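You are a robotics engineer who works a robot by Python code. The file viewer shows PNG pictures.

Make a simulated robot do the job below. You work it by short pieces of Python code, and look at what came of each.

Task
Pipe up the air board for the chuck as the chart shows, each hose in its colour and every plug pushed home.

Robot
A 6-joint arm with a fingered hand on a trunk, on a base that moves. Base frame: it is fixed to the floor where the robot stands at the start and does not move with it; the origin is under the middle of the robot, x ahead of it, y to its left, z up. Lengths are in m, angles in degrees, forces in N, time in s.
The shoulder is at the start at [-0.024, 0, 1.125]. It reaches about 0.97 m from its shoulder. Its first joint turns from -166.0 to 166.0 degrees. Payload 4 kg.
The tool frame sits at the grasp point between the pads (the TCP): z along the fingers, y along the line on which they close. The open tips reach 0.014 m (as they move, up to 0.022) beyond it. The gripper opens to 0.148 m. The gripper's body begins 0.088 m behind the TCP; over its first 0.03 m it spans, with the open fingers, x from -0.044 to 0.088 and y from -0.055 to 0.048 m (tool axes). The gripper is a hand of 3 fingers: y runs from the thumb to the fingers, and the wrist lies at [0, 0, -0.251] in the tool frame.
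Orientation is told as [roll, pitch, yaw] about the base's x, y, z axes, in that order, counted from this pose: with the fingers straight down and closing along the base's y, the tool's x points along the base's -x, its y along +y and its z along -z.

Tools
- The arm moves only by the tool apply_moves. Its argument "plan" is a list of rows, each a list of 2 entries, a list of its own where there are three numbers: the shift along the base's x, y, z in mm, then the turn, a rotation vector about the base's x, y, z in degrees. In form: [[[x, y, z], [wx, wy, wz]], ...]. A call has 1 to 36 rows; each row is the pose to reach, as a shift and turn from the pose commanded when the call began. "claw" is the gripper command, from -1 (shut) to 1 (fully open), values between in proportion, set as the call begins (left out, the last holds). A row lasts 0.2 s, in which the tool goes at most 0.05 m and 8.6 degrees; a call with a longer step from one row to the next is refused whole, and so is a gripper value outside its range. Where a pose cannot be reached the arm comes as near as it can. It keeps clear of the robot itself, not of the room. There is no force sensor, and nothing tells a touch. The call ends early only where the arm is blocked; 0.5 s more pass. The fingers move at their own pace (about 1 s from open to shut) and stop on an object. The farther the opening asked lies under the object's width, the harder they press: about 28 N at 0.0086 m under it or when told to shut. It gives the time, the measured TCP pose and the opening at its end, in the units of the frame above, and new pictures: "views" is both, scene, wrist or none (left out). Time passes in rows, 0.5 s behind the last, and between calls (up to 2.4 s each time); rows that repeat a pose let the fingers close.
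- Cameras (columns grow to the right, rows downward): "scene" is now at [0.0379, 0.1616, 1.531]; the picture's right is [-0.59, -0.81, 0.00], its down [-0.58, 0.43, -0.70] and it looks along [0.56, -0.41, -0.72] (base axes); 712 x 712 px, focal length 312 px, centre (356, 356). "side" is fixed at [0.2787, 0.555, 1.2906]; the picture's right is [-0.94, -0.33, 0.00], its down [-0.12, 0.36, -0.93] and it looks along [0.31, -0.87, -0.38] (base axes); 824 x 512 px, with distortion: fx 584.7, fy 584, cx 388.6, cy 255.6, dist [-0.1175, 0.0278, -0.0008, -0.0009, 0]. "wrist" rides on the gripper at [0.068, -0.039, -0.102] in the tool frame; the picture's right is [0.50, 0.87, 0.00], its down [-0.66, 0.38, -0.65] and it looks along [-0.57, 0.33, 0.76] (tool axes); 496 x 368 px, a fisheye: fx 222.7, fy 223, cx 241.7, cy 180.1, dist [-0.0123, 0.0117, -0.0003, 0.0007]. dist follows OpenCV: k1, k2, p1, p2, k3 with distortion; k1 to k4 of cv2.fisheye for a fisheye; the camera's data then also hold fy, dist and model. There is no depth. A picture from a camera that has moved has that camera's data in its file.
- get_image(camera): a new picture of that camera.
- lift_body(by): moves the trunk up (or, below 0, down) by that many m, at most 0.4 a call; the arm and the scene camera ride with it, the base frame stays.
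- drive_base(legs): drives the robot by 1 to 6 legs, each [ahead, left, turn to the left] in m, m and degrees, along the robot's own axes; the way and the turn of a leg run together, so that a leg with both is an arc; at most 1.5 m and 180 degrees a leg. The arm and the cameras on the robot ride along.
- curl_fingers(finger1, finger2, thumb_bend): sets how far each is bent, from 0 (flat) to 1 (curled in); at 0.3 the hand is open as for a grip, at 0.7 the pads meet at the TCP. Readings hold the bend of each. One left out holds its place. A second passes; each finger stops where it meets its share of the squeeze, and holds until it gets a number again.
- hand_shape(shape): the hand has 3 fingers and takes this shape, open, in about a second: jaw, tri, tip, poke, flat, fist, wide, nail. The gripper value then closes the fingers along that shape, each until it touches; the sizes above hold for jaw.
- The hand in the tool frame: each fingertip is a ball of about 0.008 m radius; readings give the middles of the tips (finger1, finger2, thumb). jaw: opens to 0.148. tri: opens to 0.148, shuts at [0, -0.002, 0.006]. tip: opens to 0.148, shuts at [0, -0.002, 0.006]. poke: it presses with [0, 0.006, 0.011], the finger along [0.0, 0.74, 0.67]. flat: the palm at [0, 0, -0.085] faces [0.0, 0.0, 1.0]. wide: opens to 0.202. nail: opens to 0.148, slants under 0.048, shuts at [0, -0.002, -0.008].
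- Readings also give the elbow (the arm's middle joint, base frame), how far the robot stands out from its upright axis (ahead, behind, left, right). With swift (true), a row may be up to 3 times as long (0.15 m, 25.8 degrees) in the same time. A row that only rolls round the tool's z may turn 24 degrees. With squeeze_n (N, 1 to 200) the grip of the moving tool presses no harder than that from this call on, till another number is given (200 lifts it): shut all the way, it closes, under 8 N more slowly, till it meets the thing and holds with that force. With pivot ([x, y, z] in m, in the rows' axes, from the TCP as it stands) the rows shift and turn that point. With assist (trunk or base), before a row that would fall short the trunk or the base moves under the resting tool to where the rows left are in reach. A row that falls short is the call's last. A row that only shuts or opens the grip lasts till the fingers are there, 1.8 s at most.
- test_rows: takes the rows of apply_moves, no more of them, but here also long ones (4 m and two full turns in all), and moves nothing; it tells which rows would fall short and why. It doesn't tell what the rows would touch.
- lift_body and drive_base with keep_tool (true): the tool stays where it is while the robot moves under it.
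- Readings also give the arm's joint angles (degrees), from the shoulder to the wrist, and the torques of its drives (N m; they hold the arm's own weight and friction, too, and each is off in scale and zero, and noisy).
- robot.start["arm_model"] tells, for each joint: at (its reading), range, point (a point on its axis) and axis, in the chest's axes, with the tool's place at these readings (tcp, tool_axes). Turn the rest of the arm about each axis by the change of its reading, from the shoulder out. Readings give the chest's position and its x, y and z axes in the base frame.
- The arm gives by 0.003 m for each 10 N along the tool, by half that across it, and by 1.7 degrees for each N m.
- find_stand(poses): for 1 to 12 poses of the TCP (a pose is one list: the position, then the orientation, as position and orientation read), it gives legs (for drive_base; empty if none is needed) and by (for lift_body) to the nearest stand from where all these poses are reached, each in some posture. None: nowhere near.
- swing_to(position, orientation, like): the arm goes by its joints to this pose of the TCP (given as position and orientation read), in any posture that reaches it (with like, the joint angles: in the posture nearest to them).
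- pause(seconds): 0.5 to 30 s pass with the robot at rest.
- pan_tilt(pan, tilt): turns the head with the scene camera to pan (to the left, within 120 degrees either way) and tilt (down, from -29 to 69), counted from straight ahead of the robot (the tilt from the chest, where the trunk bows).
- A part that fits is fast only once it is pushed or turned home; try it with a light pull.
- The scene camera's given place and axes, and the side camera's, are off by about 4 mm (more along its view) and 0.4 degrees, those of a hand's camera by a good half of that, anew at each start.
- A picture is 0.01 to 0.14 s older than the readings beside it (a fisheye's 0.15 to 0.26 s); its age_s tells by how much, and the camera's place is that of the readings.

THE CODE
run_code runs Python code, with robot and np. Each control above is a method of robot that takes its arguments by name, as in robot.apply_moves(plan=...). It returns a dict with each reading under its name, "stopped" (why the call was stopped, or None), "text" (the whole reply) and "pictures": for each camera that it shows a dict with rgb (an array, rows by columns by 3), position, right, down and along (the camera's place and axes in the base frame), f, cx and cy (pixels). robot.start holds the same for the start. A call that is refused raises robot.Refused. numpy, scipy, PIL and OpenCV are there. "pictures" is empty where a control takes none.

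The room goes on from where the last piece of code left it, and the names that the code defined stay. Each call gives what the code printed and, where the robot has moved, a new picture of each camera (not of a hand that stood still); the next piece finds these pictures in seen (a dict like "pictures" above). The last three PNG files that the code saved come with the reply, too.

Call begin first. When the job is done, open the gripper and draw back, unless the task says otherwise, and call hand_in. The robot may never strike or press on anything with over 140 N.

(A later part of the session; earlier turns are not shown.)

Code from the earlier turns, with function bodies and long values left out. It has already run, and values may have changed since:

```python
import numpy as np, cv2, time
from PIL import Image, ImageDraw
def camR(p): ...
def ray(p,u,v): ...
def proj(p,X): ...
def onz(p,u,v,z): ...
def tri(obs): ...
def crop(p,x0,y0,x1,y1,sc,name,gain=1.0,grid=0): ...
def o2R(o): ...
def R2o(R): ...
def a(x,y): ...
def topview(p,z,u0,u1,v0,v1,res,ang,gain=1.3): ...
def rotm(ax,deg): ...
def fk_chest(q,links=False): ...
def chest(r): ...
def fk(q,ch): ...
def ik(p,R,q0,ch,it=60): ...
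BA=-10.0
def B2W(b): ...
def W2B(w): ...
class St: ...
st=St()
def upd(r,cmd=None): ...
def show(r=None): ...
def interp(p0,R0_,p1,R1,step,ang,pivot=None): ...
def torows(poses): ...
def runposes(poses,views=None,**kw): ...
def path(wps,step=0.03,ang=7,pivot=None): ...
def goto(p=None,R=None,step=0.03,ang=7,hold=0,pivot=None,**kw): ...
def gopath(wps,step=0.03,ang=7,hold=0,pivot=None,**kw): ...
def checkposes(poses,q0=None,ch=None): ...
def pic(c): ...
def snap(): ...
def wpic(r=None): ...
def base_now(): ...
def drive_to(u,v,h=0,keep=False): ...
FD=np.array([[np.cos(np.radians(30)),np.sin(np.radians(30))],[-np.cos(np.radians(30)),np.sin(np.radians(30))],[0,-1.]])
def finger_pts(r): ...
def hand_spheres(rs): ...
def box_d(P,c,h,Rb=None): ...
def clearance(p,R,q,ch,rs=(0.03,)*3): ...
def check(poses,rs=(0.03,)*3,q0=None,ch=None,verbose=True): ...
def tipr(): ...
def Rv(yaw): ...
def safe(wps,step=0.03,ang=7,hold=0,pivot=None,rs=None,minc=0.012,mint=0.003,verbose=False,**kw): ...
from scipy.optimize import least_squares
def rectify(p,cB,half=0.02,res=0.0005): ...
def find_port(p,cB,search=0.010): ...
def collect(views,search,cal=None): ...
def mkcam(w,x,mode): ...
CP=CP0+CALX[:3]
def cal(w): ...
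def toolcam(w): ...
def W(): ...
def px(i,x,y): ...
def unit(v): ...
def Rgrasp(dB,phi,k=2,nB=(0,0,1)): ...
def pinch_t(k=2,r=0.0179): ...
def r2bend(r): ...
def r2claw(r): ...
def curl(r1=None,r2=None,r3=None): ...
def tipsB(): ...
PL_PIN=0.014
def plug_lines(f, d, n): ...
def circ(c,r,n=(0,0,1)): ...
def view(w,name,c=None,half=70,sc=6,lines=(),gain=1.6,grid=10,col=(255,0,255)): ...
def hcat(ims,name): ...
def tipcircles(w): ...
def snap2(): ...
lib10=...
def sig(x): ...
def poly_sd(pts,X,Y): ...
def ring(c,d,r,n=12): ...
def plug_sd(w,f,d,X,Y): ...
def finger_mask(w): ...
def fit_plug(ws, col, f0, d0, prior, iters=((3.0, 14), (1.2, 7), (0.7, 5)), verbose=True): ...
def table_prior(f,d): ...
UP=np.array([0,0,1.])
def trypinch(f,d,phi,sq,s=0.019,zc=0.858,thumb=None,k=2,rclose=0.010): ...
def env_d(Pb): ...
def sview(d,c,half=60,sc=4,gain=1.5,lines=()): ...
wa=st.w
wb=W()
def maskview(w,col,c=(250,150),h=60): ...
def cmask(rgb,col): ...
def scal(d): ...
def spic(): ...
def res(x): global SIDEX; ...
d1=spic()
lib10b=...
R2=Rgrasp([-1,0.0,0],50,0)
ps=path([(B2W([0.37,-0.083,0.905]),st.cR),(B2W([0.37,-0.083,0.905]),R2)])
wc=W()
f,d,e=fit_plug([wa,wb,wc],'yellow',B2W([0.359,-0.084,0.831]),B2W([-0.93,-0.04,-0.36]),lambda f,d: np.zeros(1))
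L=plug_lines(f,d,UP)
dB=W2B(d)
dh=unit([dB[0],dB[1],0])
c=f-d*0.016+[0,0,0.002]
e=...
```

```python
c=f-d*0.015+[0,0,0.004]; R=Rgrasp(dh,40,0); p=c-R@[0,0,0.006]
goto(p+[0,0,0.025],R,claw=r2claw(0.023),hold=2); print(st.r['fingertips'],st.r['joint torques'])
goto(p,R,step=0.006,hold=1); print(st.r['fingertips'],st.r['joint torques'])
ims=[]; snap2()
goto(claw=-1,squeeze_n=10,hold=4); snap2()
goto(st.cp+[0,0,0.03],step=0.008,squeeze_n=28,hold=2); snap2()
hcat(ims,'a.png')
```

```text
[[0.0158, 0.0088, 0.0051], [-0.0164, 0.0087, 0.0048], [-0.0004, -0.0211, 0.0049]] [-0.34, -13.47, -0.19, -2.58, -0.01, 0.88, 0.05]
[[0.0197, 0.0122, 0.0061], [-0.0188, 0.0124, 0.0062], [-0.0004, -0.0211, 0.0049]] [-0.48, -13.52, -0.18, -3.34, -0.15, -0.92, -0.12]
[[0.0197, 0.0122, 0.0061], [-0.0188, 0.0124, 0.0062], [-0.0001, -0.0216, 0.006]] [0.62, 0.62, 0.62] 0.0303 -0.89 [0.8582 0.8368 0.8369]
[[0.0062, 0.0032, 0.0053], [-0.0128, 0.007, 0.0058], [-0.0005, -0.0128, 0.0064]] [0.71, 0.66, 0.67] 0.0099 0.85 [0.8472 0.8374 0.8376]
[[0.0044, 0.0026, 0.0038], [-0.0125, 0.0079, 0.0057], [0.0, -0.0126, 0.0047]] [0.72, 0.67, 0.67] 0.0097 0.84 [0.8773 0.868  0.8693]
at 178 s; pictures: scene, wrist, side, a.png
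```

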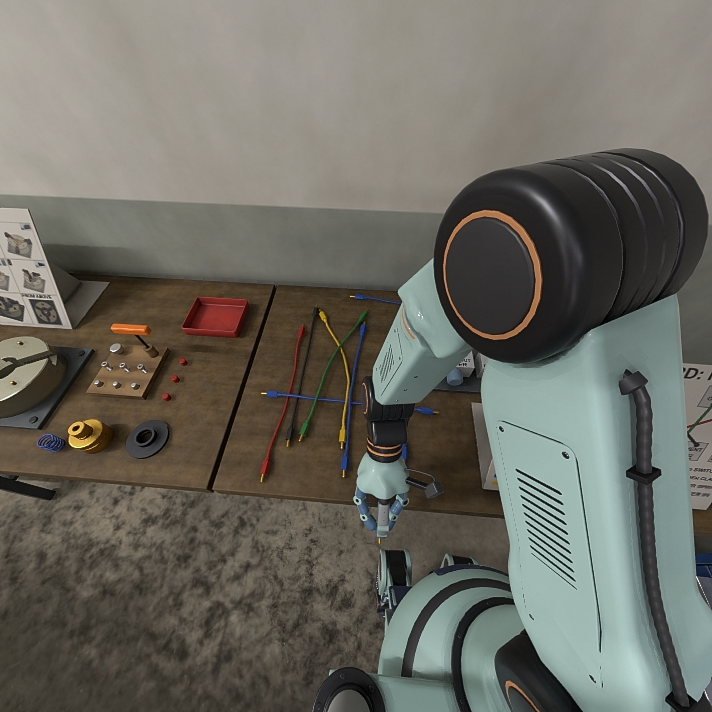

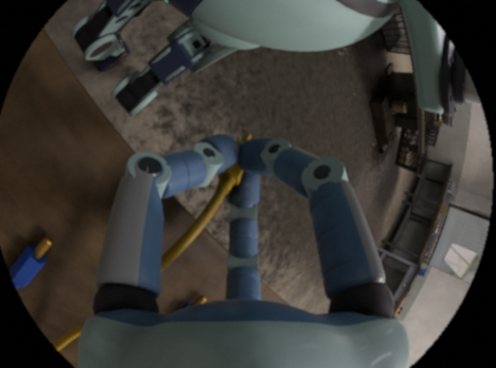

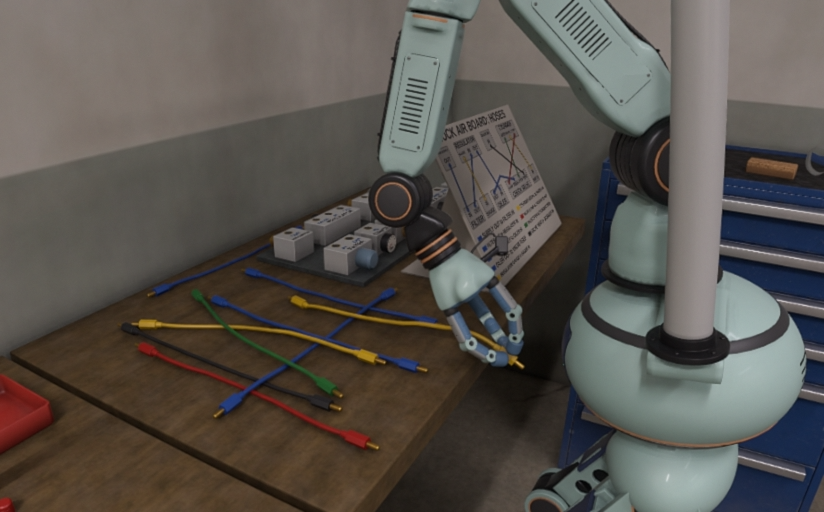

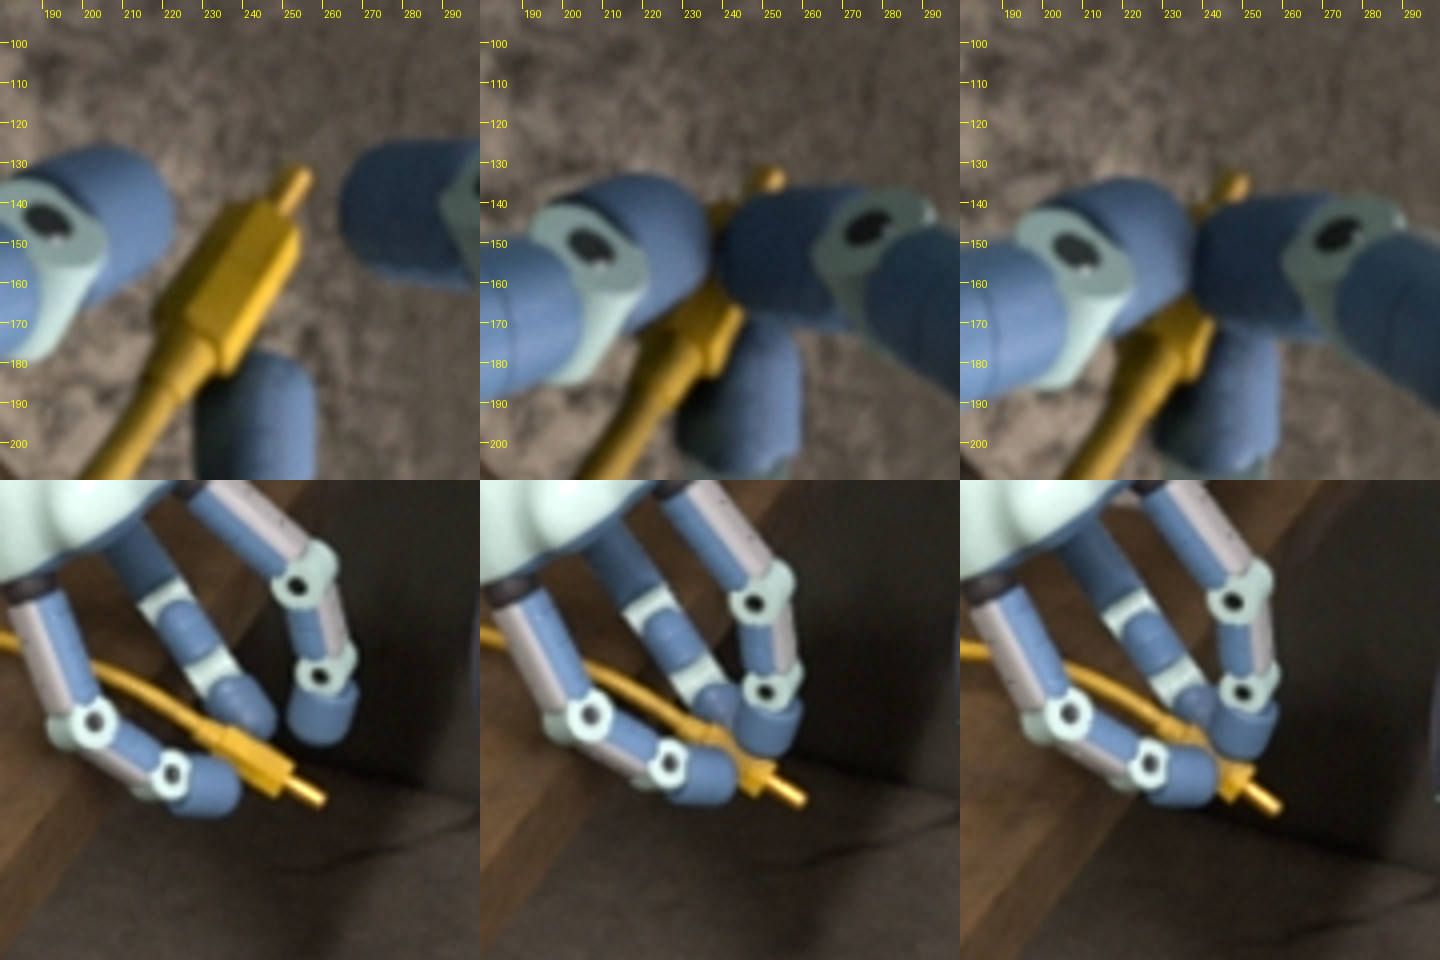

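```python
lib13=r'''
def grip_centre(T):
    T=np.asarray(T); s=least_squares(lambda c: np.r_[np.linalg.norm(T[:,:2]-c[:2],axis=1)-c[2],0.5*(c[2]-0.0125)],[0,0,0.012],x_scale=0.001)
    return np.array([s.x[0],s.x[1],T[:,2].mean()]),s.x[2]
def inhand(w,col,f0=None,d0=None,extra=()):
    tc=toolcam(w); c,rad=grip_centre(w['tips'])
    d0=np.array([0,0,1.]) if d0 is None else d0; f0=c+d0*0.015 if f0 is None else f0
    def pr(f,d):
        q=c-f; return np.r_[(q-d*(q@d))/0.0003]
    ws=[tc]
    for e in extra:
        e=dict(e); e['position']=w['tR'].T@(e['position']-w['tp']); e['right'],e['down'],e['along']=camR(e)@w['tR']; ws.append(e)
    f,d,e=fit_plug(ws,col,f0,d0,pr)
    print('inhand f',f*1000,'d',d,'tilt %.1f'%np.degrees(np.arccos(d[2])),'s %.1f'%((f-c)@d*1000),'c',c*1000,'rad %.1f'%(rad*1000),'e %.2f'%e)
    return f,d
def handview(w,f,d,name=None,half=45,sc=6):
    return view(toolcam(w),name,c=(242,150),half=half,sc=sc,lines=plug_lines(f,d,np.array([0,1.,0.01])))
def Rplug(dt,yaw,dw=(0,0,-1)):
    R=Rv(yaw); a=R@dt; b=unit(dw); ax=np.cross(a,b); s=np.linalg.norm(ax)
    return R if s<1e-9 else rotm(ax,np.degrees(np.arctan2(s,a@b)))@R
def yaw_of(R):
    z=R[:,2]; ax=np.cross(z,[0,0,-1]); s=np.linalg.norm(ax)
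    R2=R if s<1e-9 else rotm(ax,np.degrees(np.arctan2(s,-z[2])))@R
    return R2o(R2)[2]-BA
'''
exec(lib13)
w=st.w; ft,dt=inhand(w,'yellow',d0=w['tR'].T@d); i1=handview(w,ft,dt)
y0=yaw_of(st.cR); print(y0)
R=Rplug(dt,y0)
safe([(B2W([0.42,-0.08,0.93]),None),(B2W([0.52,-0.08,0.97]),R)],step=0.015,ang=4,hold=2,verbose=True,mint=-0.01); w=W()
ft,dt=inhand(w,'yellow',ft,dt); hcat([i1,handview(w,ft,dt),sview(spic(),st.p,135,2)],'a.png')
```

```text
inhand f [-6.1278 -9.4572 31.9178] d [ 0.0131 -0.2415  0.9703] tilt 14.0 s 28.1 c [-6.5286 -2.5201  4.7333] rad 12.1 e 0.34
32.748262186749095
ikerr 0.0000 dq 3 marg 14 {'chart': 0.097, 'table': 0.027, 'blocks': 0.192, 'wall': 0.444} qend [ -22.    6.    0.  133.   19.   37. -116.]
inhand f [-5.5345 -2.7016  3.7198] d [-0.1769  0.0779  0.9811] tilt 11.1 s -0.9 c [-5.6552 -2.817   4.6333] rad 11.4 e 0.49
at 186 s; pictures: scene, wrist, side, a.png
```

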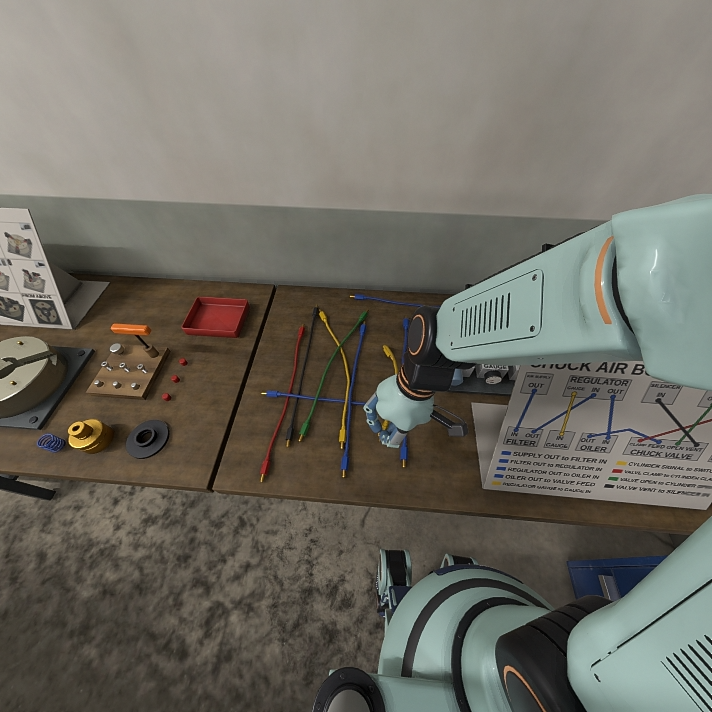

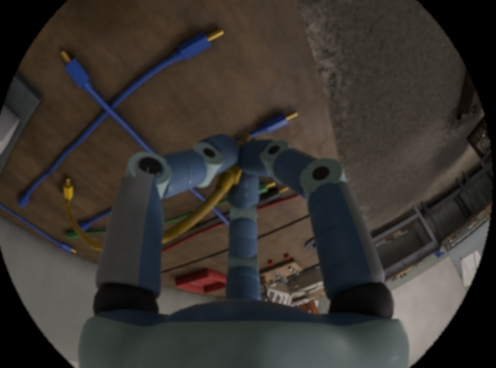

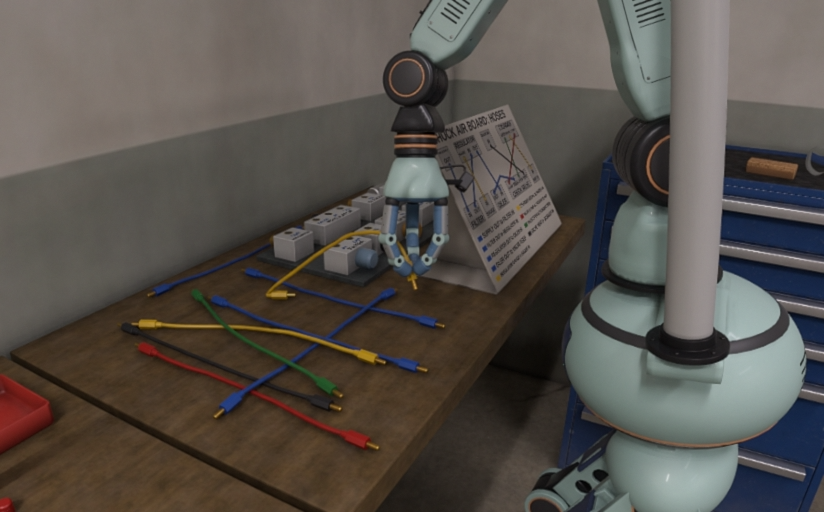

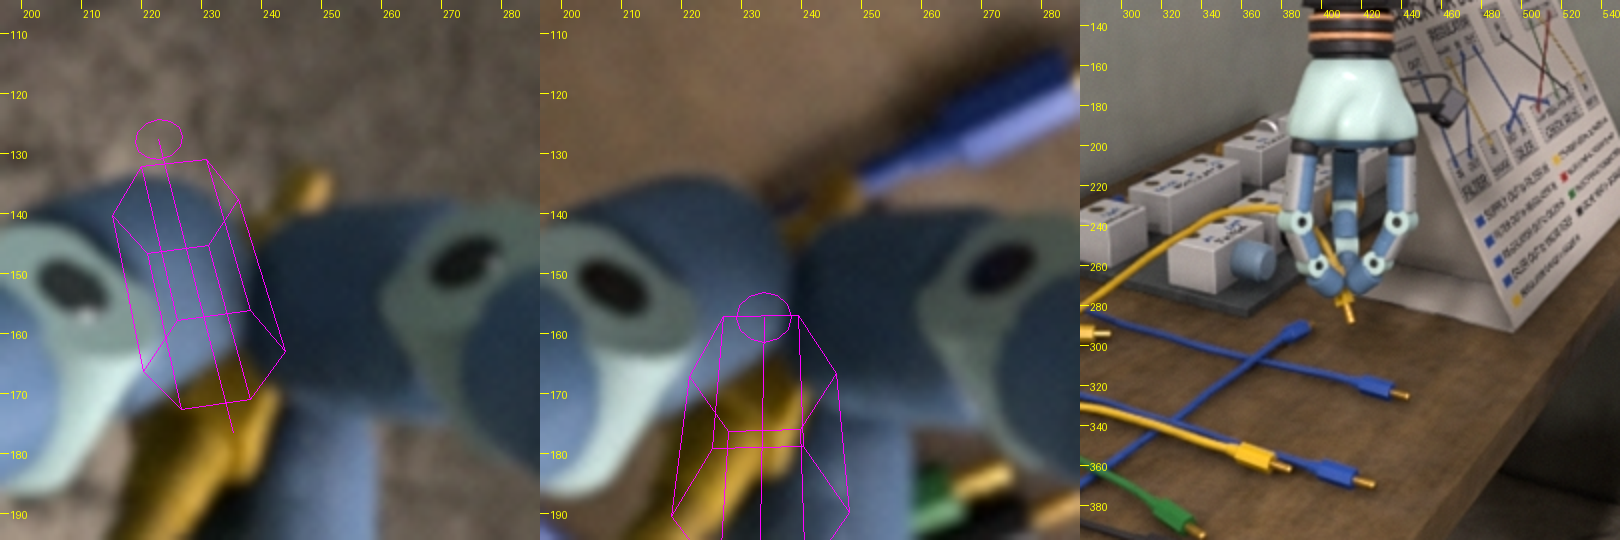

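```python
lib14=r'''
def finger_mask(w,ks=(0,2)):
    a=cv2.GaussianBlur(w['rgb'].astype(np.float32),(0,0),0.6)+2; R_,G_,B_=a[...,0],a[...,1],a[...,2]
    col=((B_/R_>1.1)&(B_/G_<1.55)&(B_/G_>0.9))
    m=np.zeros(col.shape,np.uint8); m2=m.copy(); tc=toolcam(w)
    for k in ks:
        t=w['tips'][k]; r=np.hypot(*t[:2])*np.sign(t[:2]@FD[k]); f=finger_pts(r); P=np.array([[*(FD[k]*a_),b_] for a_,b_ in f]); P[3]=t; P[2,2]+=0.5*(t[2]-0.006)
        for a_,b_ in zip(P[:-1],P[1:]):
            for s_ in np.linspace(0,1,8):
                x=a_+(b_-a_)*s_; q=proj(tc,x); cv2.circle(m,(int(round(q[0])),int(round(q[1]))),int(222*0.0112/np.linalg.norm(x-CP)),1,-1); cv2.circle(m2,(int(round(q[0])),int(round(q[1]))),int(222*0.007/np.linalg.norm(x-CP)),1,-1)
    return (cv2.dilate((col&(m>0)).astype(np.uint8),np.ones((3,3),np.uint8))>0)|(m2>0)
def inhand(w,col,d0=None,srange=(0.008,0.03),tiltmax=0.6,verbose=True):
    tc=toolcam(w); c,rad=grip_centre(w['tips']); m,br=cmask(w['rgb'],col); fm=finger_mask(w)
    X,Y=np.meshgrid(np.arange(205,280),np.arange(105,200)); sel=~fm[Y,X]; X=X[sel]; Y=Y[sel]; m=m[Y,X]; br=br[Y,X]; fg=np.maximum(m,br)
    def un(x):
        d=unit([x[1],x[2],1]); return c+np.array([x[3],x[4],0])*1e-3+d*x[0],d
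    def res(x,sg=0.6):
        f,d=un(x); b,p_=plug_sd(tc,f,d,X,Y); q=proj(tc,np.array([f,f-d*0.040])); ax=unit(q[0]-q[1])
        keep=sig((((X-q[1][0])*ax[0]+(Y-q[1][1])*ax[1]))/1.0)
        sb=sig(-b/sg); sp=sig(-p_/sg); mod=np.maximum(sb,sp)
        r1=(mod-fg)*keep*np.where(Y<152,2.0,1.0)
        r2=0 if col=='yellow' else (sp*(1-sb)-br)*np.where(Y<152,1.5,0)
        return np.r_[r1,r2,x[3]/0.35,x[4]/0.35,(1-keep).mean()*0+0]
    best=[]
    for s in np.arange(srange[0],srange[1]+1e-6,0.004):
        for a in np.arange(-tiltmax,tiltmax+.01,0.15):
            for b in np.arange(-tiltmax,tiltmax+.01,0.15):
                if a*a+b*b>tiltmax**2*1.05: continue
                if d0 is not None and np.hypot(a-d0[0]/d0[2],b-d0[1]/d0[2])>0.32: continue
                f,d=un([s,a,b,0,0]); bb,p_=plug_sd(tc,f,d,X,Y); mod=sig(-np.minimum(bb,p_)/1.0)
                best.append((-(mod*(2*fg-1)*np.where(Y<152,3.0,1.0)).sum(),s,a,b))
    best.sort(); x=np.r_[best[0][1:],0,0]; h=np.array([1e-4,0.004,0.004,0.1,0.1])
    sol=least_squares(res,x,jac=lambda x: np.array([(res(x+e*h)-res(x-e*h))/(2*(e@h)) for e in np.eye(5)]).T,x_scale=h,max_nfev=20)
    f,d=un(sol.x)
    if verbose: print('inhand tip',((f+d*PL_PIN)*1000).round(1),'d',d.round(3),'tilt %.1f'%np.degrees(np.arccos(d[2])),'s %.1f'%(sol.x[0]*1000),'c',(c*1000).round(1),sol.x[3:].round(1),'rad %.1f'%(rad*1000),'cost %.0f'%sol.cost)
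    return f,d
'''
exec(lib14)
t=time.time(); ft,dt=inhand(st.w,'yellow'); print(time.time()-t)
w=st.w; L=plug_lines(w['tp']+w['tR']@ft,w['tR']@dt,B2W([1,0,0]))
hcat([handview(w,ft,dt),sview(scal(seen['side']),st.p,30,9,lines=L+tipcircles(w))],'a.png')
```

```text
inhand tip [-24.3   6.4  32.4] d [-0.54   0.269  0.798] tilt 37.1 s 20.8 c [-5.7 -2.8  4.6] [ 0.2 -0.2] rad 11.4 cost 3
1.5563843250274658
at 186 s; pictures: a.png
```

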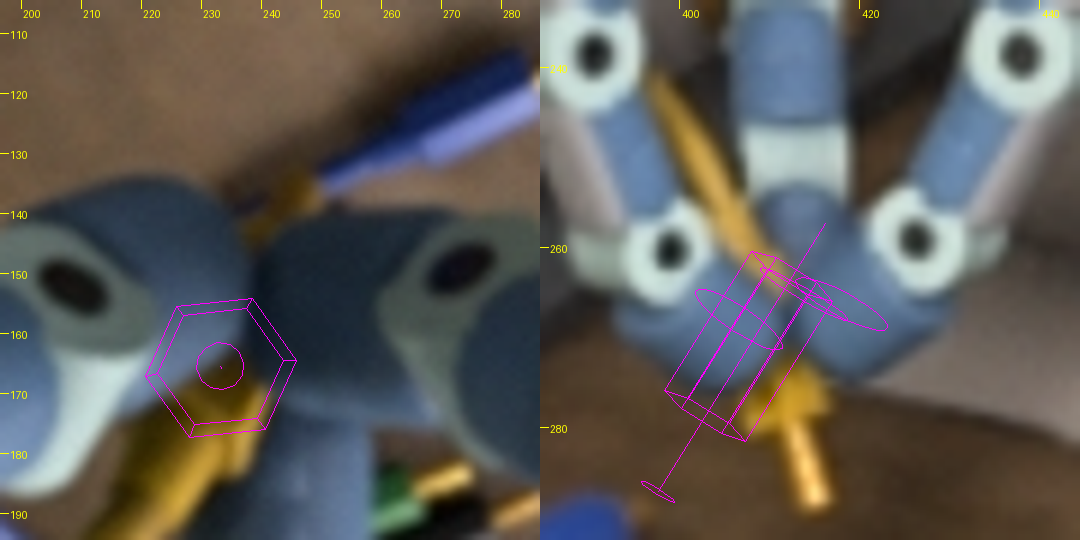

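```python
w=st.w; d1=scal(seen['side'])
X,e=tri([(w,245.3,135.5),(d1,415.3,288.0)]); print(W2B(X),e); tt=w['tR'].T@(X-w['tp']); print(tt)
c,rad=grip_centre(w['tips']); print(c,unit(tt-c),np.linalg.norm(tt-c))
print(w['tips'])
dt=unit(tt-c); ft=tt-dt*PL_PIN
L=plug_lines(w['tp']+w['tR']@ft,w['tR']@dt,B2W([1,0,0]))
tcw=[circ(w['tp']+w['tR']@t,0.008,w['tp']+w['tR']@t-d1['position']) for t in w['tips']]
hcat([view(toolcam(w),None,c=(242,160),half=45,sc=6,gain=2.5,lines=plug_lines(ft,dt,np.array([0,1.,0.01]))),sview(d1,st.p,30,9,lines=L+tcw)],'a.png')
```

```text
[ 0.5132 -0.0734  0.937 ] [0.0003 0.0003]
[0.0012 0.0018 0.035 ]
[-0.0057 -0.0028  0.0046] [0.2189 0.1457 0.9648] 0.031469070774172325
[[ 0.0044  0.0026  0.0038]
 [-0.0119  0.0066  0.0054]
 [ 0.     -0.0126  0.0047]]
at 186 s; pictures: a.png
```

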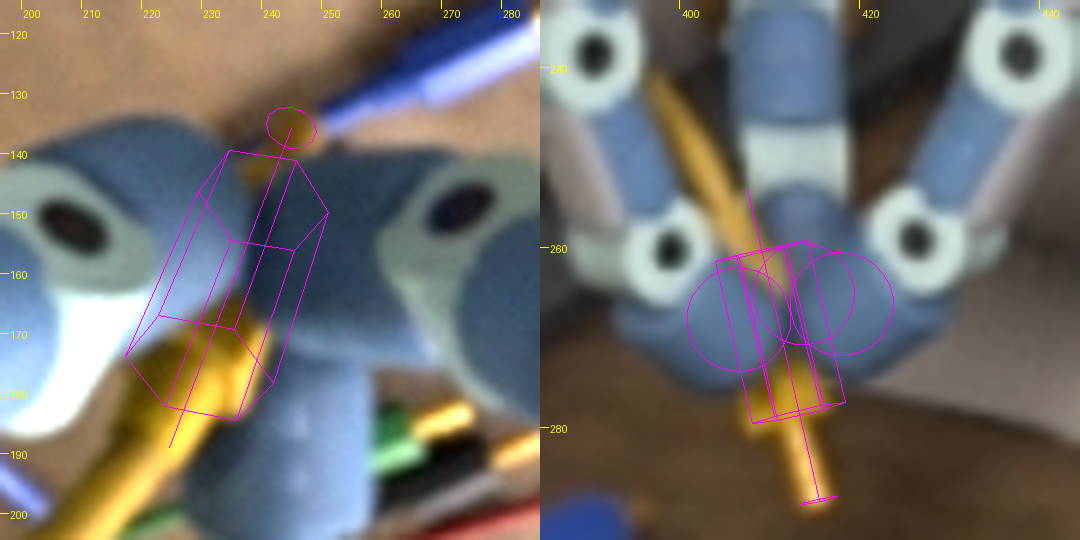

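```python
print(yaw_of(st.cR))
safe([(B2W([0.60,-0.05,1.10]),Rv(30)),(B2W([0.62,-0.03,1.2]),Rv(30))],step=0.02,verbose=True)
dA=spic()
safe([(None,Rv(-60)),(None,Rv(-150)),(None,Rv(-240))],ang=6,verbose=True,hold=3); show(); w=W()
view(dA,'a.png',c=proj(dA,st.p-[0,0,0.1]),half=150,sc=3,grid=50)
```

```text
32.748262186749095
ikerr 0.0000 dq 5 marg 16 {'chart': 0.104, 'table': 0.12, 'blocks': 0.195, 'wall': 0.405} qend [-34.   4.   0.  92.  -4.  78. -86.]
ikerr 0.0531 dq 6 marg 0 {'chart': 0.221, 'table': 0.271, 'blocks': 0.33, 'wall': 0.351} qend [-34.   4.   0.  92.  -4.  78. 172.]
{'chart': np.float64(0.2206), 'table': np.float64(0.2709), 'blocks': np.float64(0.3303), 'wall': np.float64(0.3512), 'ik': np.float64(0.0531), 'dq': np.float64(6.2864), 'marg': np.float64(0.0), 'qend': array([-33.5249,   4.2046,   0.    ,  91.5206,  -4.2732,  77.958 , 172.    ])}
Traceback (most recent call last):
  File "code39", line 4, in <module>
    safe([(None,Rv(-60)),(None,Rv(-150)),(None,Rv(-240))],ang=6,verbose=True,hold=3); show(); w=W()
    ~~~~^^^^^^^^^^^^^^^^^^^^^^^^^^^^^^^^^^^^^^^^^^^^^^^^^^^^^^^^^^^^^^^^^^^^^^^^^^^^
Exception: unsafe
at 192 s; pictures: scene, wrist, side
```

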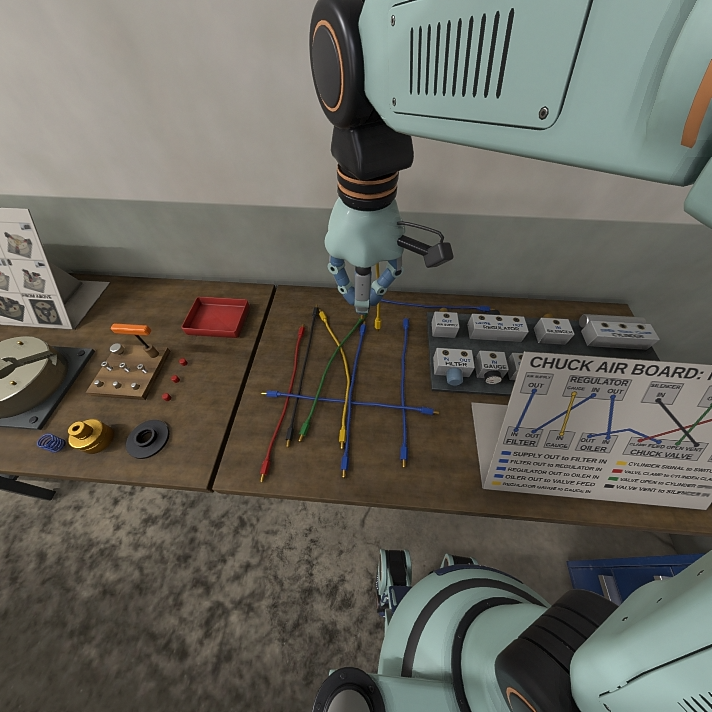

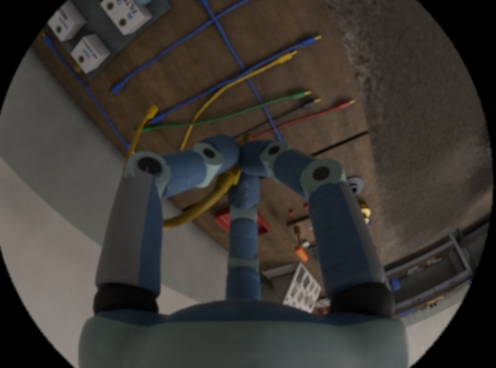

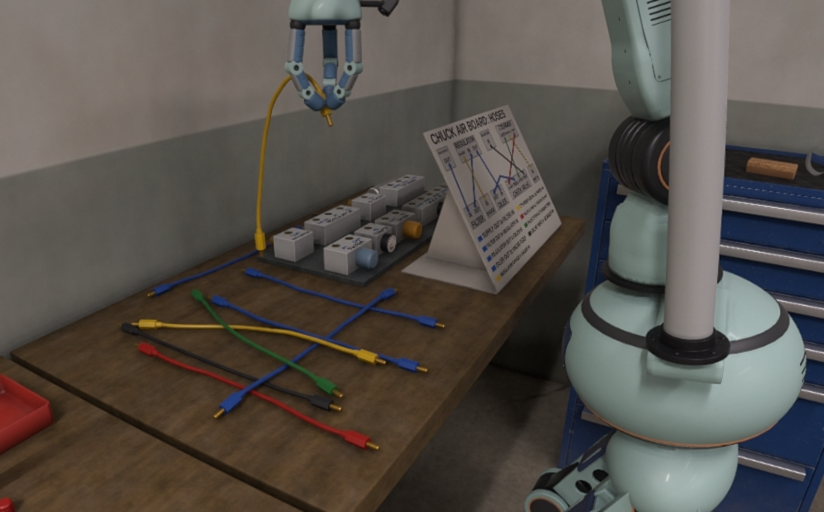

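```python
d1=scal(seen['side']); w=cal(wpic())
X,e=tri([(w,152,110),(d1,261,255)]); print(W2B(X),e,W2B(st.p))
safe([(B2W([0.64,-0.06,1.24]),Rv(-60)),(None,Rv(-150)),(None,Rv(-210)),(B2W([0.76,-0.12,1.24]),Rv(-215)),(B2W([0.78,-0.25,1.24]),Rv(-240))],ang=5,step=0.02,verbose=True,hold=3); show()
r=drive_to(0.275,-0.52,0); show()
r=robot.pan_tilt(pan=-5,tilt=50); upd(r,(st.cp,st.cR))
```

```text
[ 0.7863 -0.0539  0.9434] [0.0066 0.0066] [ 0.6194 -0.0291  1.1999]
ikerr 0.0001 dq 5 marg 21 {'chart': 0.182, 'table': 0.271, 'blocks': 0.32, 'wall': 0.203} qend [ -1.  20.   0.  60.  -0.  92. 151.]
t 209.1 B [ 0.7792 -0.2506  1.2382] ori [0.3, 0.0, 110.0] open 0.0 bend [0.72, 0.71, 0.7] q [-0.9, 19.8, 0.0, 60.7, -0.2, 92.1, 150.8] stop None
base (array([ 0.2771, -0.5135]), -0.5) None chest [ 0.2187 -0.5125  1.129 ] [0.622, 0.278, 0.332, 0.26]
t 211.8 B [ 0.7985 -0.5095  1.2388] ori [0.1, 0.1, 109.9] open 0.0 bend [0.72, 0.71, 0.7] q [-0.9, 19.8, 0.0, 60.7, -0.2, 92.1, 150.8] stop None
at 213 s; pictures: scene, wrist, side
```

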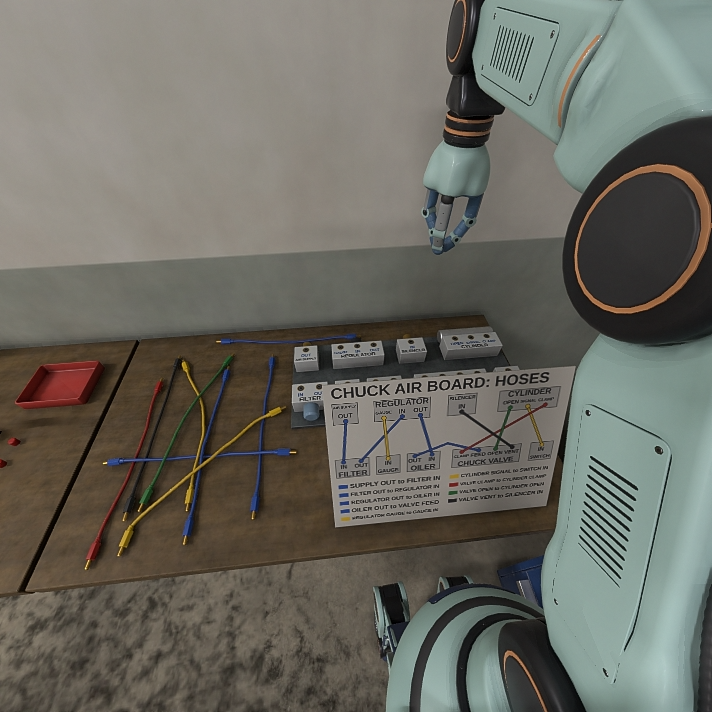

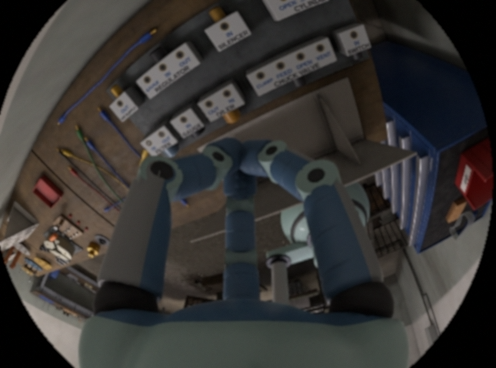

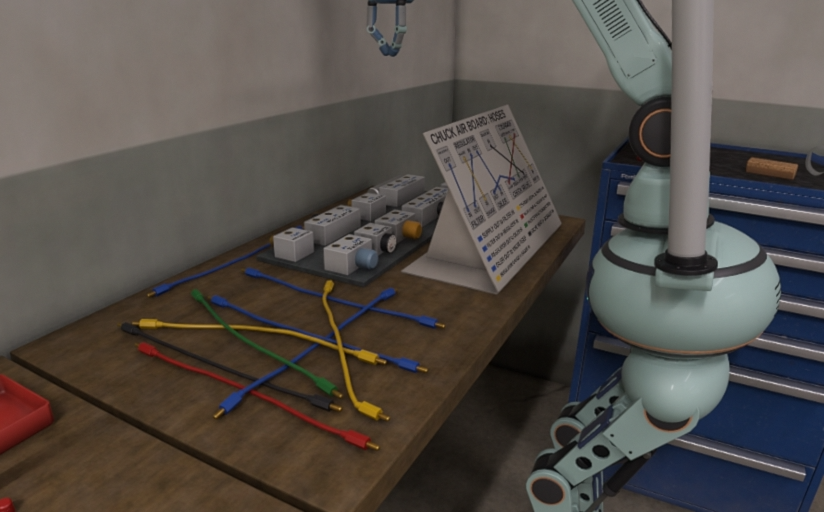

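```python
safe([(B2W([0.70,-0.45,1.22]),Rv(-160)),(B2W([0.65,-0.42,1.22]),Rv(-70))],claw=0)
r=drive_to(0.24,-0.26,0); 
r=robot.pan_tilt(pan=15,tilt=58); upd(r,(st.cp,st.cR)); S=r['pictures']['scene']
def topgrid(p,z,u0,u1,v0,v1,res,name=None,gain=1.3,step=0.05):
    im=Image.fromarray(topview(p,z,u0,u1,v0,v1,res,BA,gain)); dr=ImageDraw.Draw(im)
    for u in np.arange(np.ceil(u0/step)*step,u1,step):
        y=(u1-u)/res; dr.line([0,y,10,y],fill=(0,255,255)); dr.text((12,y-5),'%.2f'%u,fill=(0,255,255))
        for v in np.arange(np.ceil(v0/step)*step,v1,step):
            x=(v1-v)/res; dr.line([x-2,y,x+2,y],fill=(0,255,255)); dr.line([x,y-2,x,y+2],fill=(0,255,255))
    for v in np.arange(np.ceil(v0/step)*step,v1,step):
        x=(v1-v)/res; dr.line([x,0,x,10],fill=(0,255,255)); dr.text((x-12,12),'%.2f'%v,fill=(0,255,255))
    if name: im.save(name)
    return im
topgrid(S,0.8565,0.38,1.0,-0.3,0.3,0.0007,'a.png')
```

```text
base (array([ 0.233 , -0.2595]), -0.3000000000000007) None chest [ 0.1808 -0.2592  1.1289] [0.442, 0.278, 0.341, 0.26]
at 223 s; pictures: scene, wrist, side, a.png
```

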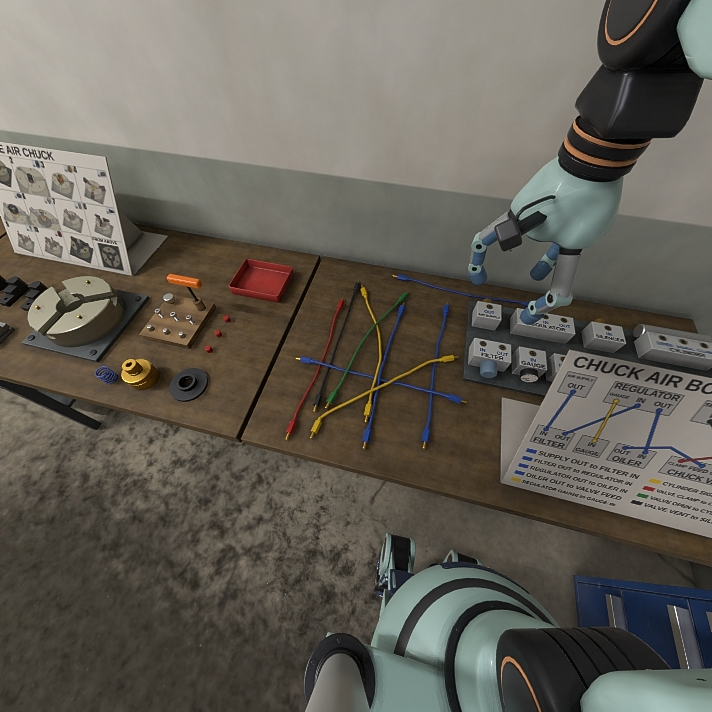

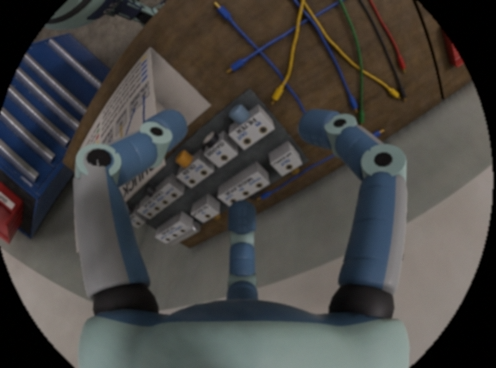

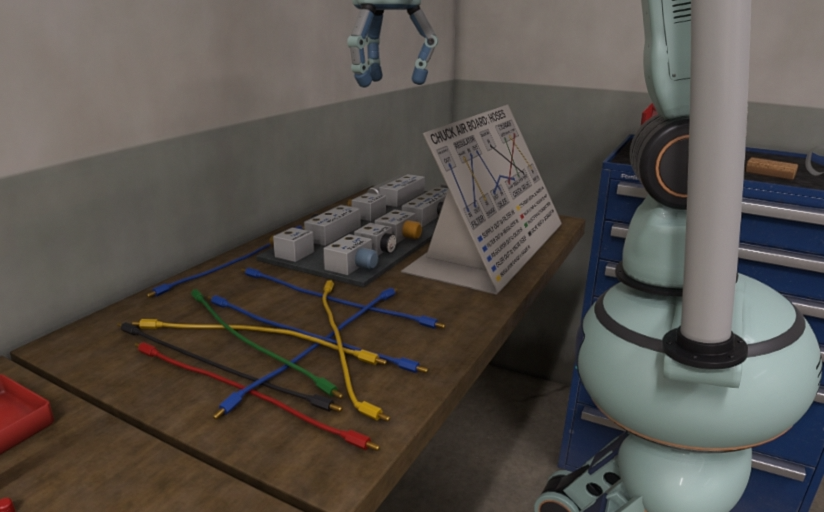

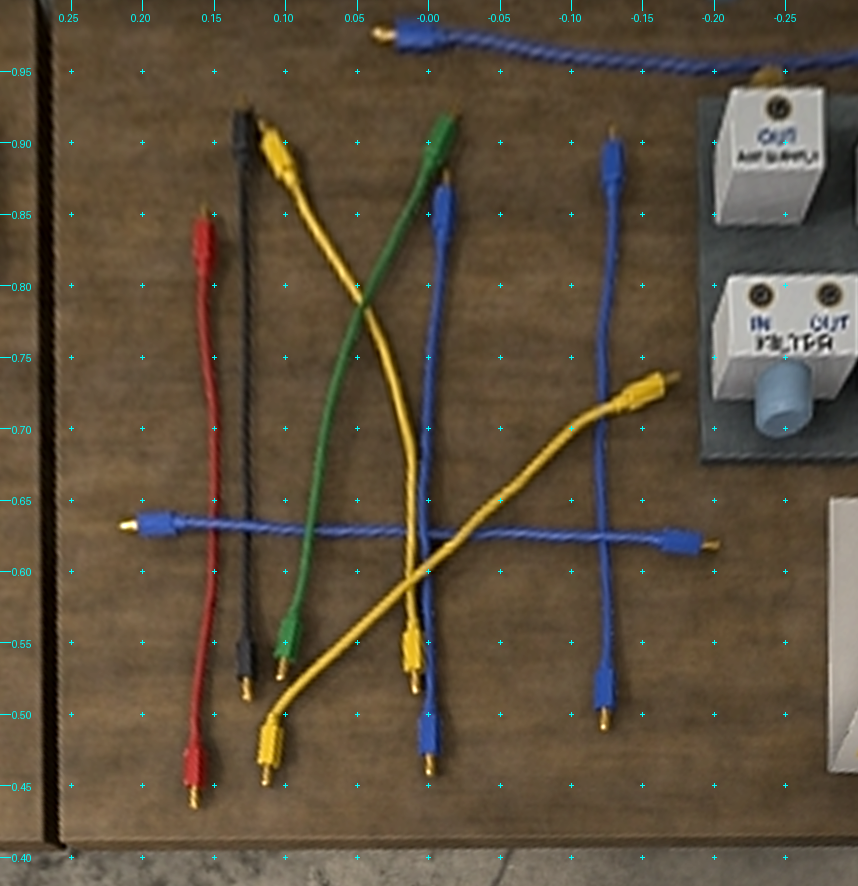

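```python
lib15=r'''
def shape(s):
    r=robot.hand_shape(shape=s); upd(r,(st.cp,st.cR)); return r
def yaw_along(dB,ref):
    a=np.degrees(np.arctan2(dB[1],dB[0])); return a+180*np.round((ref-a)/180)
def find_flat(col,fB,dB,w=None,wide=False):
    w=w or W(); f0=B2W([fB[0],fB[1],0.8565]); d0=B2W(unit([dB[0],dB[1],0]))
    f,d,e=fit_plug([w],col,f0,d0,table_prior,iters=((3.0,14),(1.2,7),(0.7,5)))
    print('flat plug',W2B(f),W2B(d),'e %.2f'%e); st.pv=view(w,None,c=proj(w,f-d*0.01),half=60,sc=4,lines=plug_lines(f,d,UP)); return f,d
def nail_pick(c,yaw,r0=0.024,sq=5,z0=0.8535,lift=0.03):
    R=Rv(yaw); p=np.array([c[0],c[1],z0])-R@np.array([0,-0.0165/4,0])
    safe([(p+[0,0,0.025],R)],claw=r2claw(r0),hold=1,mint=-0.02,squeeze_n=sq); t0=np.array(st.r['joint torques'])
    goto(p,R,step=0.006,hold=1); print('down dz %.1f'%((st.p-st.cp)[2]*1000),tipsB()[:,2],np.array(st.r['joint torques'])-t0)
    goto(claw=-1,hold=2); print('shut',st.r['fingertips'],st.r['opening'])
    goto(st.cp+[0,0,lift],step=0.008,hold=1); print('lift',st.r['fingertips'],st.r['opening'])
'''
exec(lib15)
safe([(B2W([0.58,-0.05,1.18]),Rv(-30)),(B2W([0.48,0.11,1.0]),Rv(0)),(B2W([0.48,0.11,0.895]),Rv(0))],verbose=True,hold=1)
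shape('nail'); goto(claw=0.2,hold=1)
f,d=find_flat('yellow',(0.466,0.113),(-1,0.1)); i1=st.pv
nail_pick(f-d*0.018,yaw_along(W2B(d),0)); w=W()
hcat([i1,view(w,None,c=(242,160),half=60,sc=4),sview(spic(),st.p,60,4)],'a.png')
```

```text
ikerr 0.0000 dq 4 marg 33 {'chart': 0.128, 'table': 0.031, 'blocks': 0.298, 'wall': 0.415} qend [-55.  29.   0. 114. -11.  33. -26.]
flat plug [0.4668 0.1071 0.8569] [-0.9919  0.1265 -0.0102] e 0.23
down dz 1.7 [0.8639 0.8651 0.8626] [ 0.11  2.75 -0.2   1.53  0.08  0.15  0.06]
shut [[0.0101, 0.0086, -0.0077], [-0.0122, 0.0072, -0.0087], [0.0002, -0.017, -0.0081]] 0.015
lift [[0.0101, 0.0086, -0.0077], [-0.0122, 0.0072, -0.0087], [0.0002, -0.017, -0.0081]] 0.0147
at 236 s; pictures: scene, wrist, side, a.png
```

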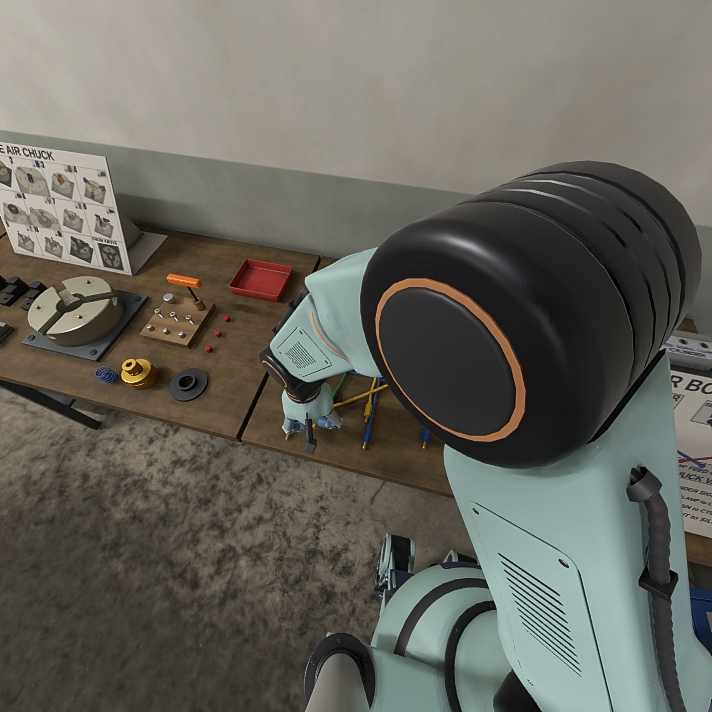

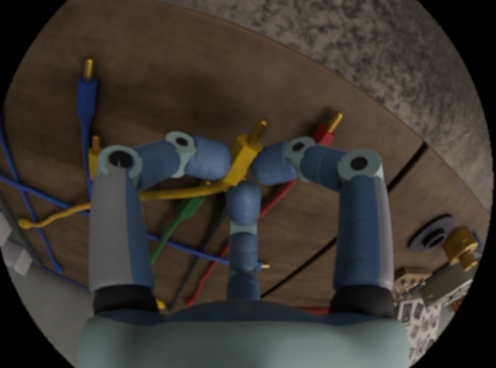

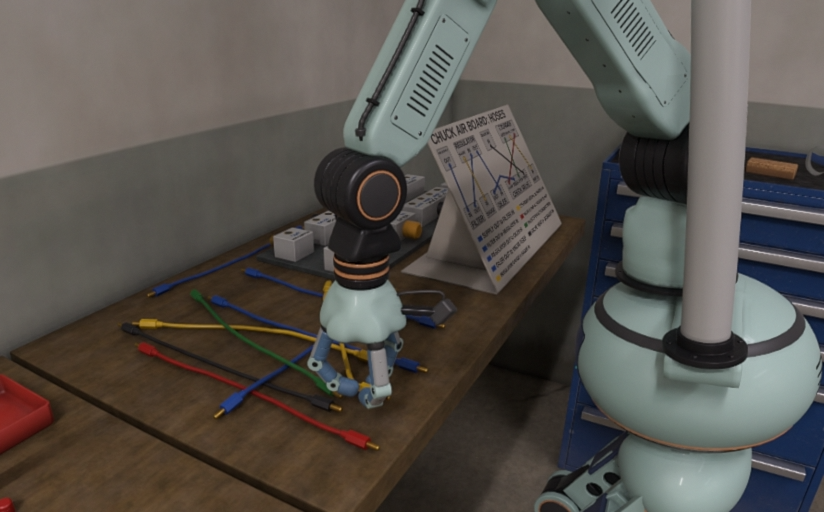

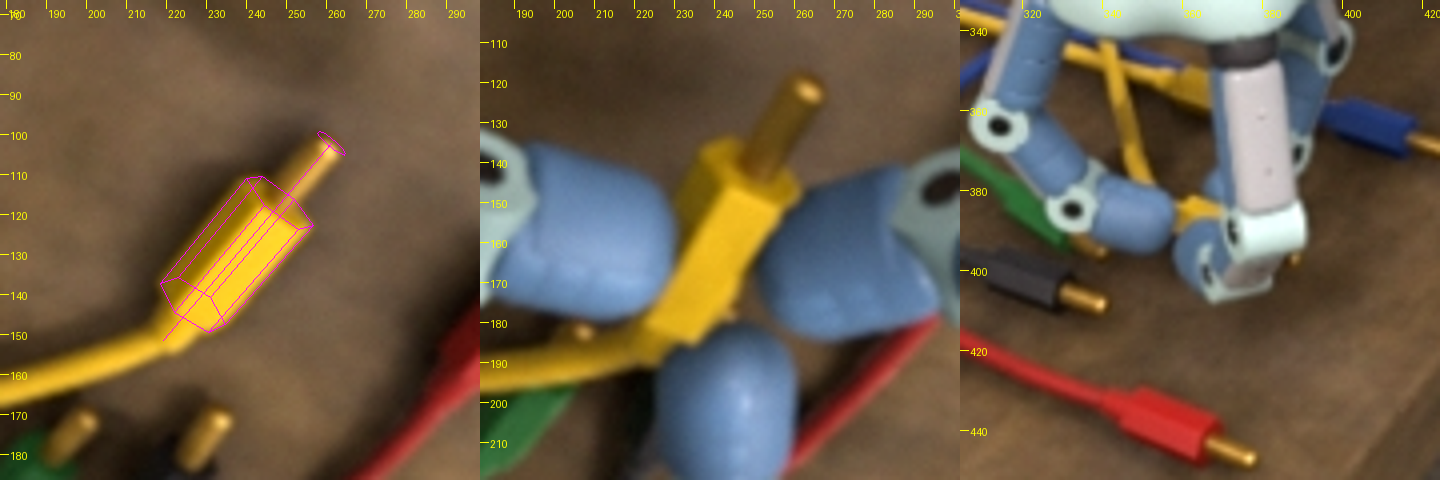

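```python
Rt=rotm(B2W([0,1,0]),-25)@Rv(0)
print(W2B(Rt[:,2]),W2B(Rt[:,0]))
safe([(B2W([0.42,0.05,0.89]),Rv(0)),(B2W([0.355,0.02,0.87]),Rv(0)),(B2W([0.345,0.02,0.838]),Rt)],step=0.012,ang=4,hold=1,verbose=True,mint=-0.005,rs=(0.03,)*3)
print(st.r['opening'],st.r['joint torques']); w0=W()
goto(claw=0.0,hold=3); w=W(); 
hcat([view(w0,None,c=(242,160),half=80,sc=3),view(w,None,c=(242,160),half=80,sc=3),sview(spic(),st.p,80,3)],'a.png')
```

```text
[ 0.4226  0.     -0.9063] [-0.9063  0.     -0.4226]
ikerr 0.0002 dq 21 marg 1 {'chart': 0.261, 'table': 0.016, 'blocks': 0.336, 'wall': 0.548} qend [-83.  34.   0. 145. -97.  33.  89.]
0.0145 [-0.77, -13.05, -0.25, -1.68, -0.15, 0.54, 0.08]
at 243 s; pictures: scene, wrist, side, a.png
```

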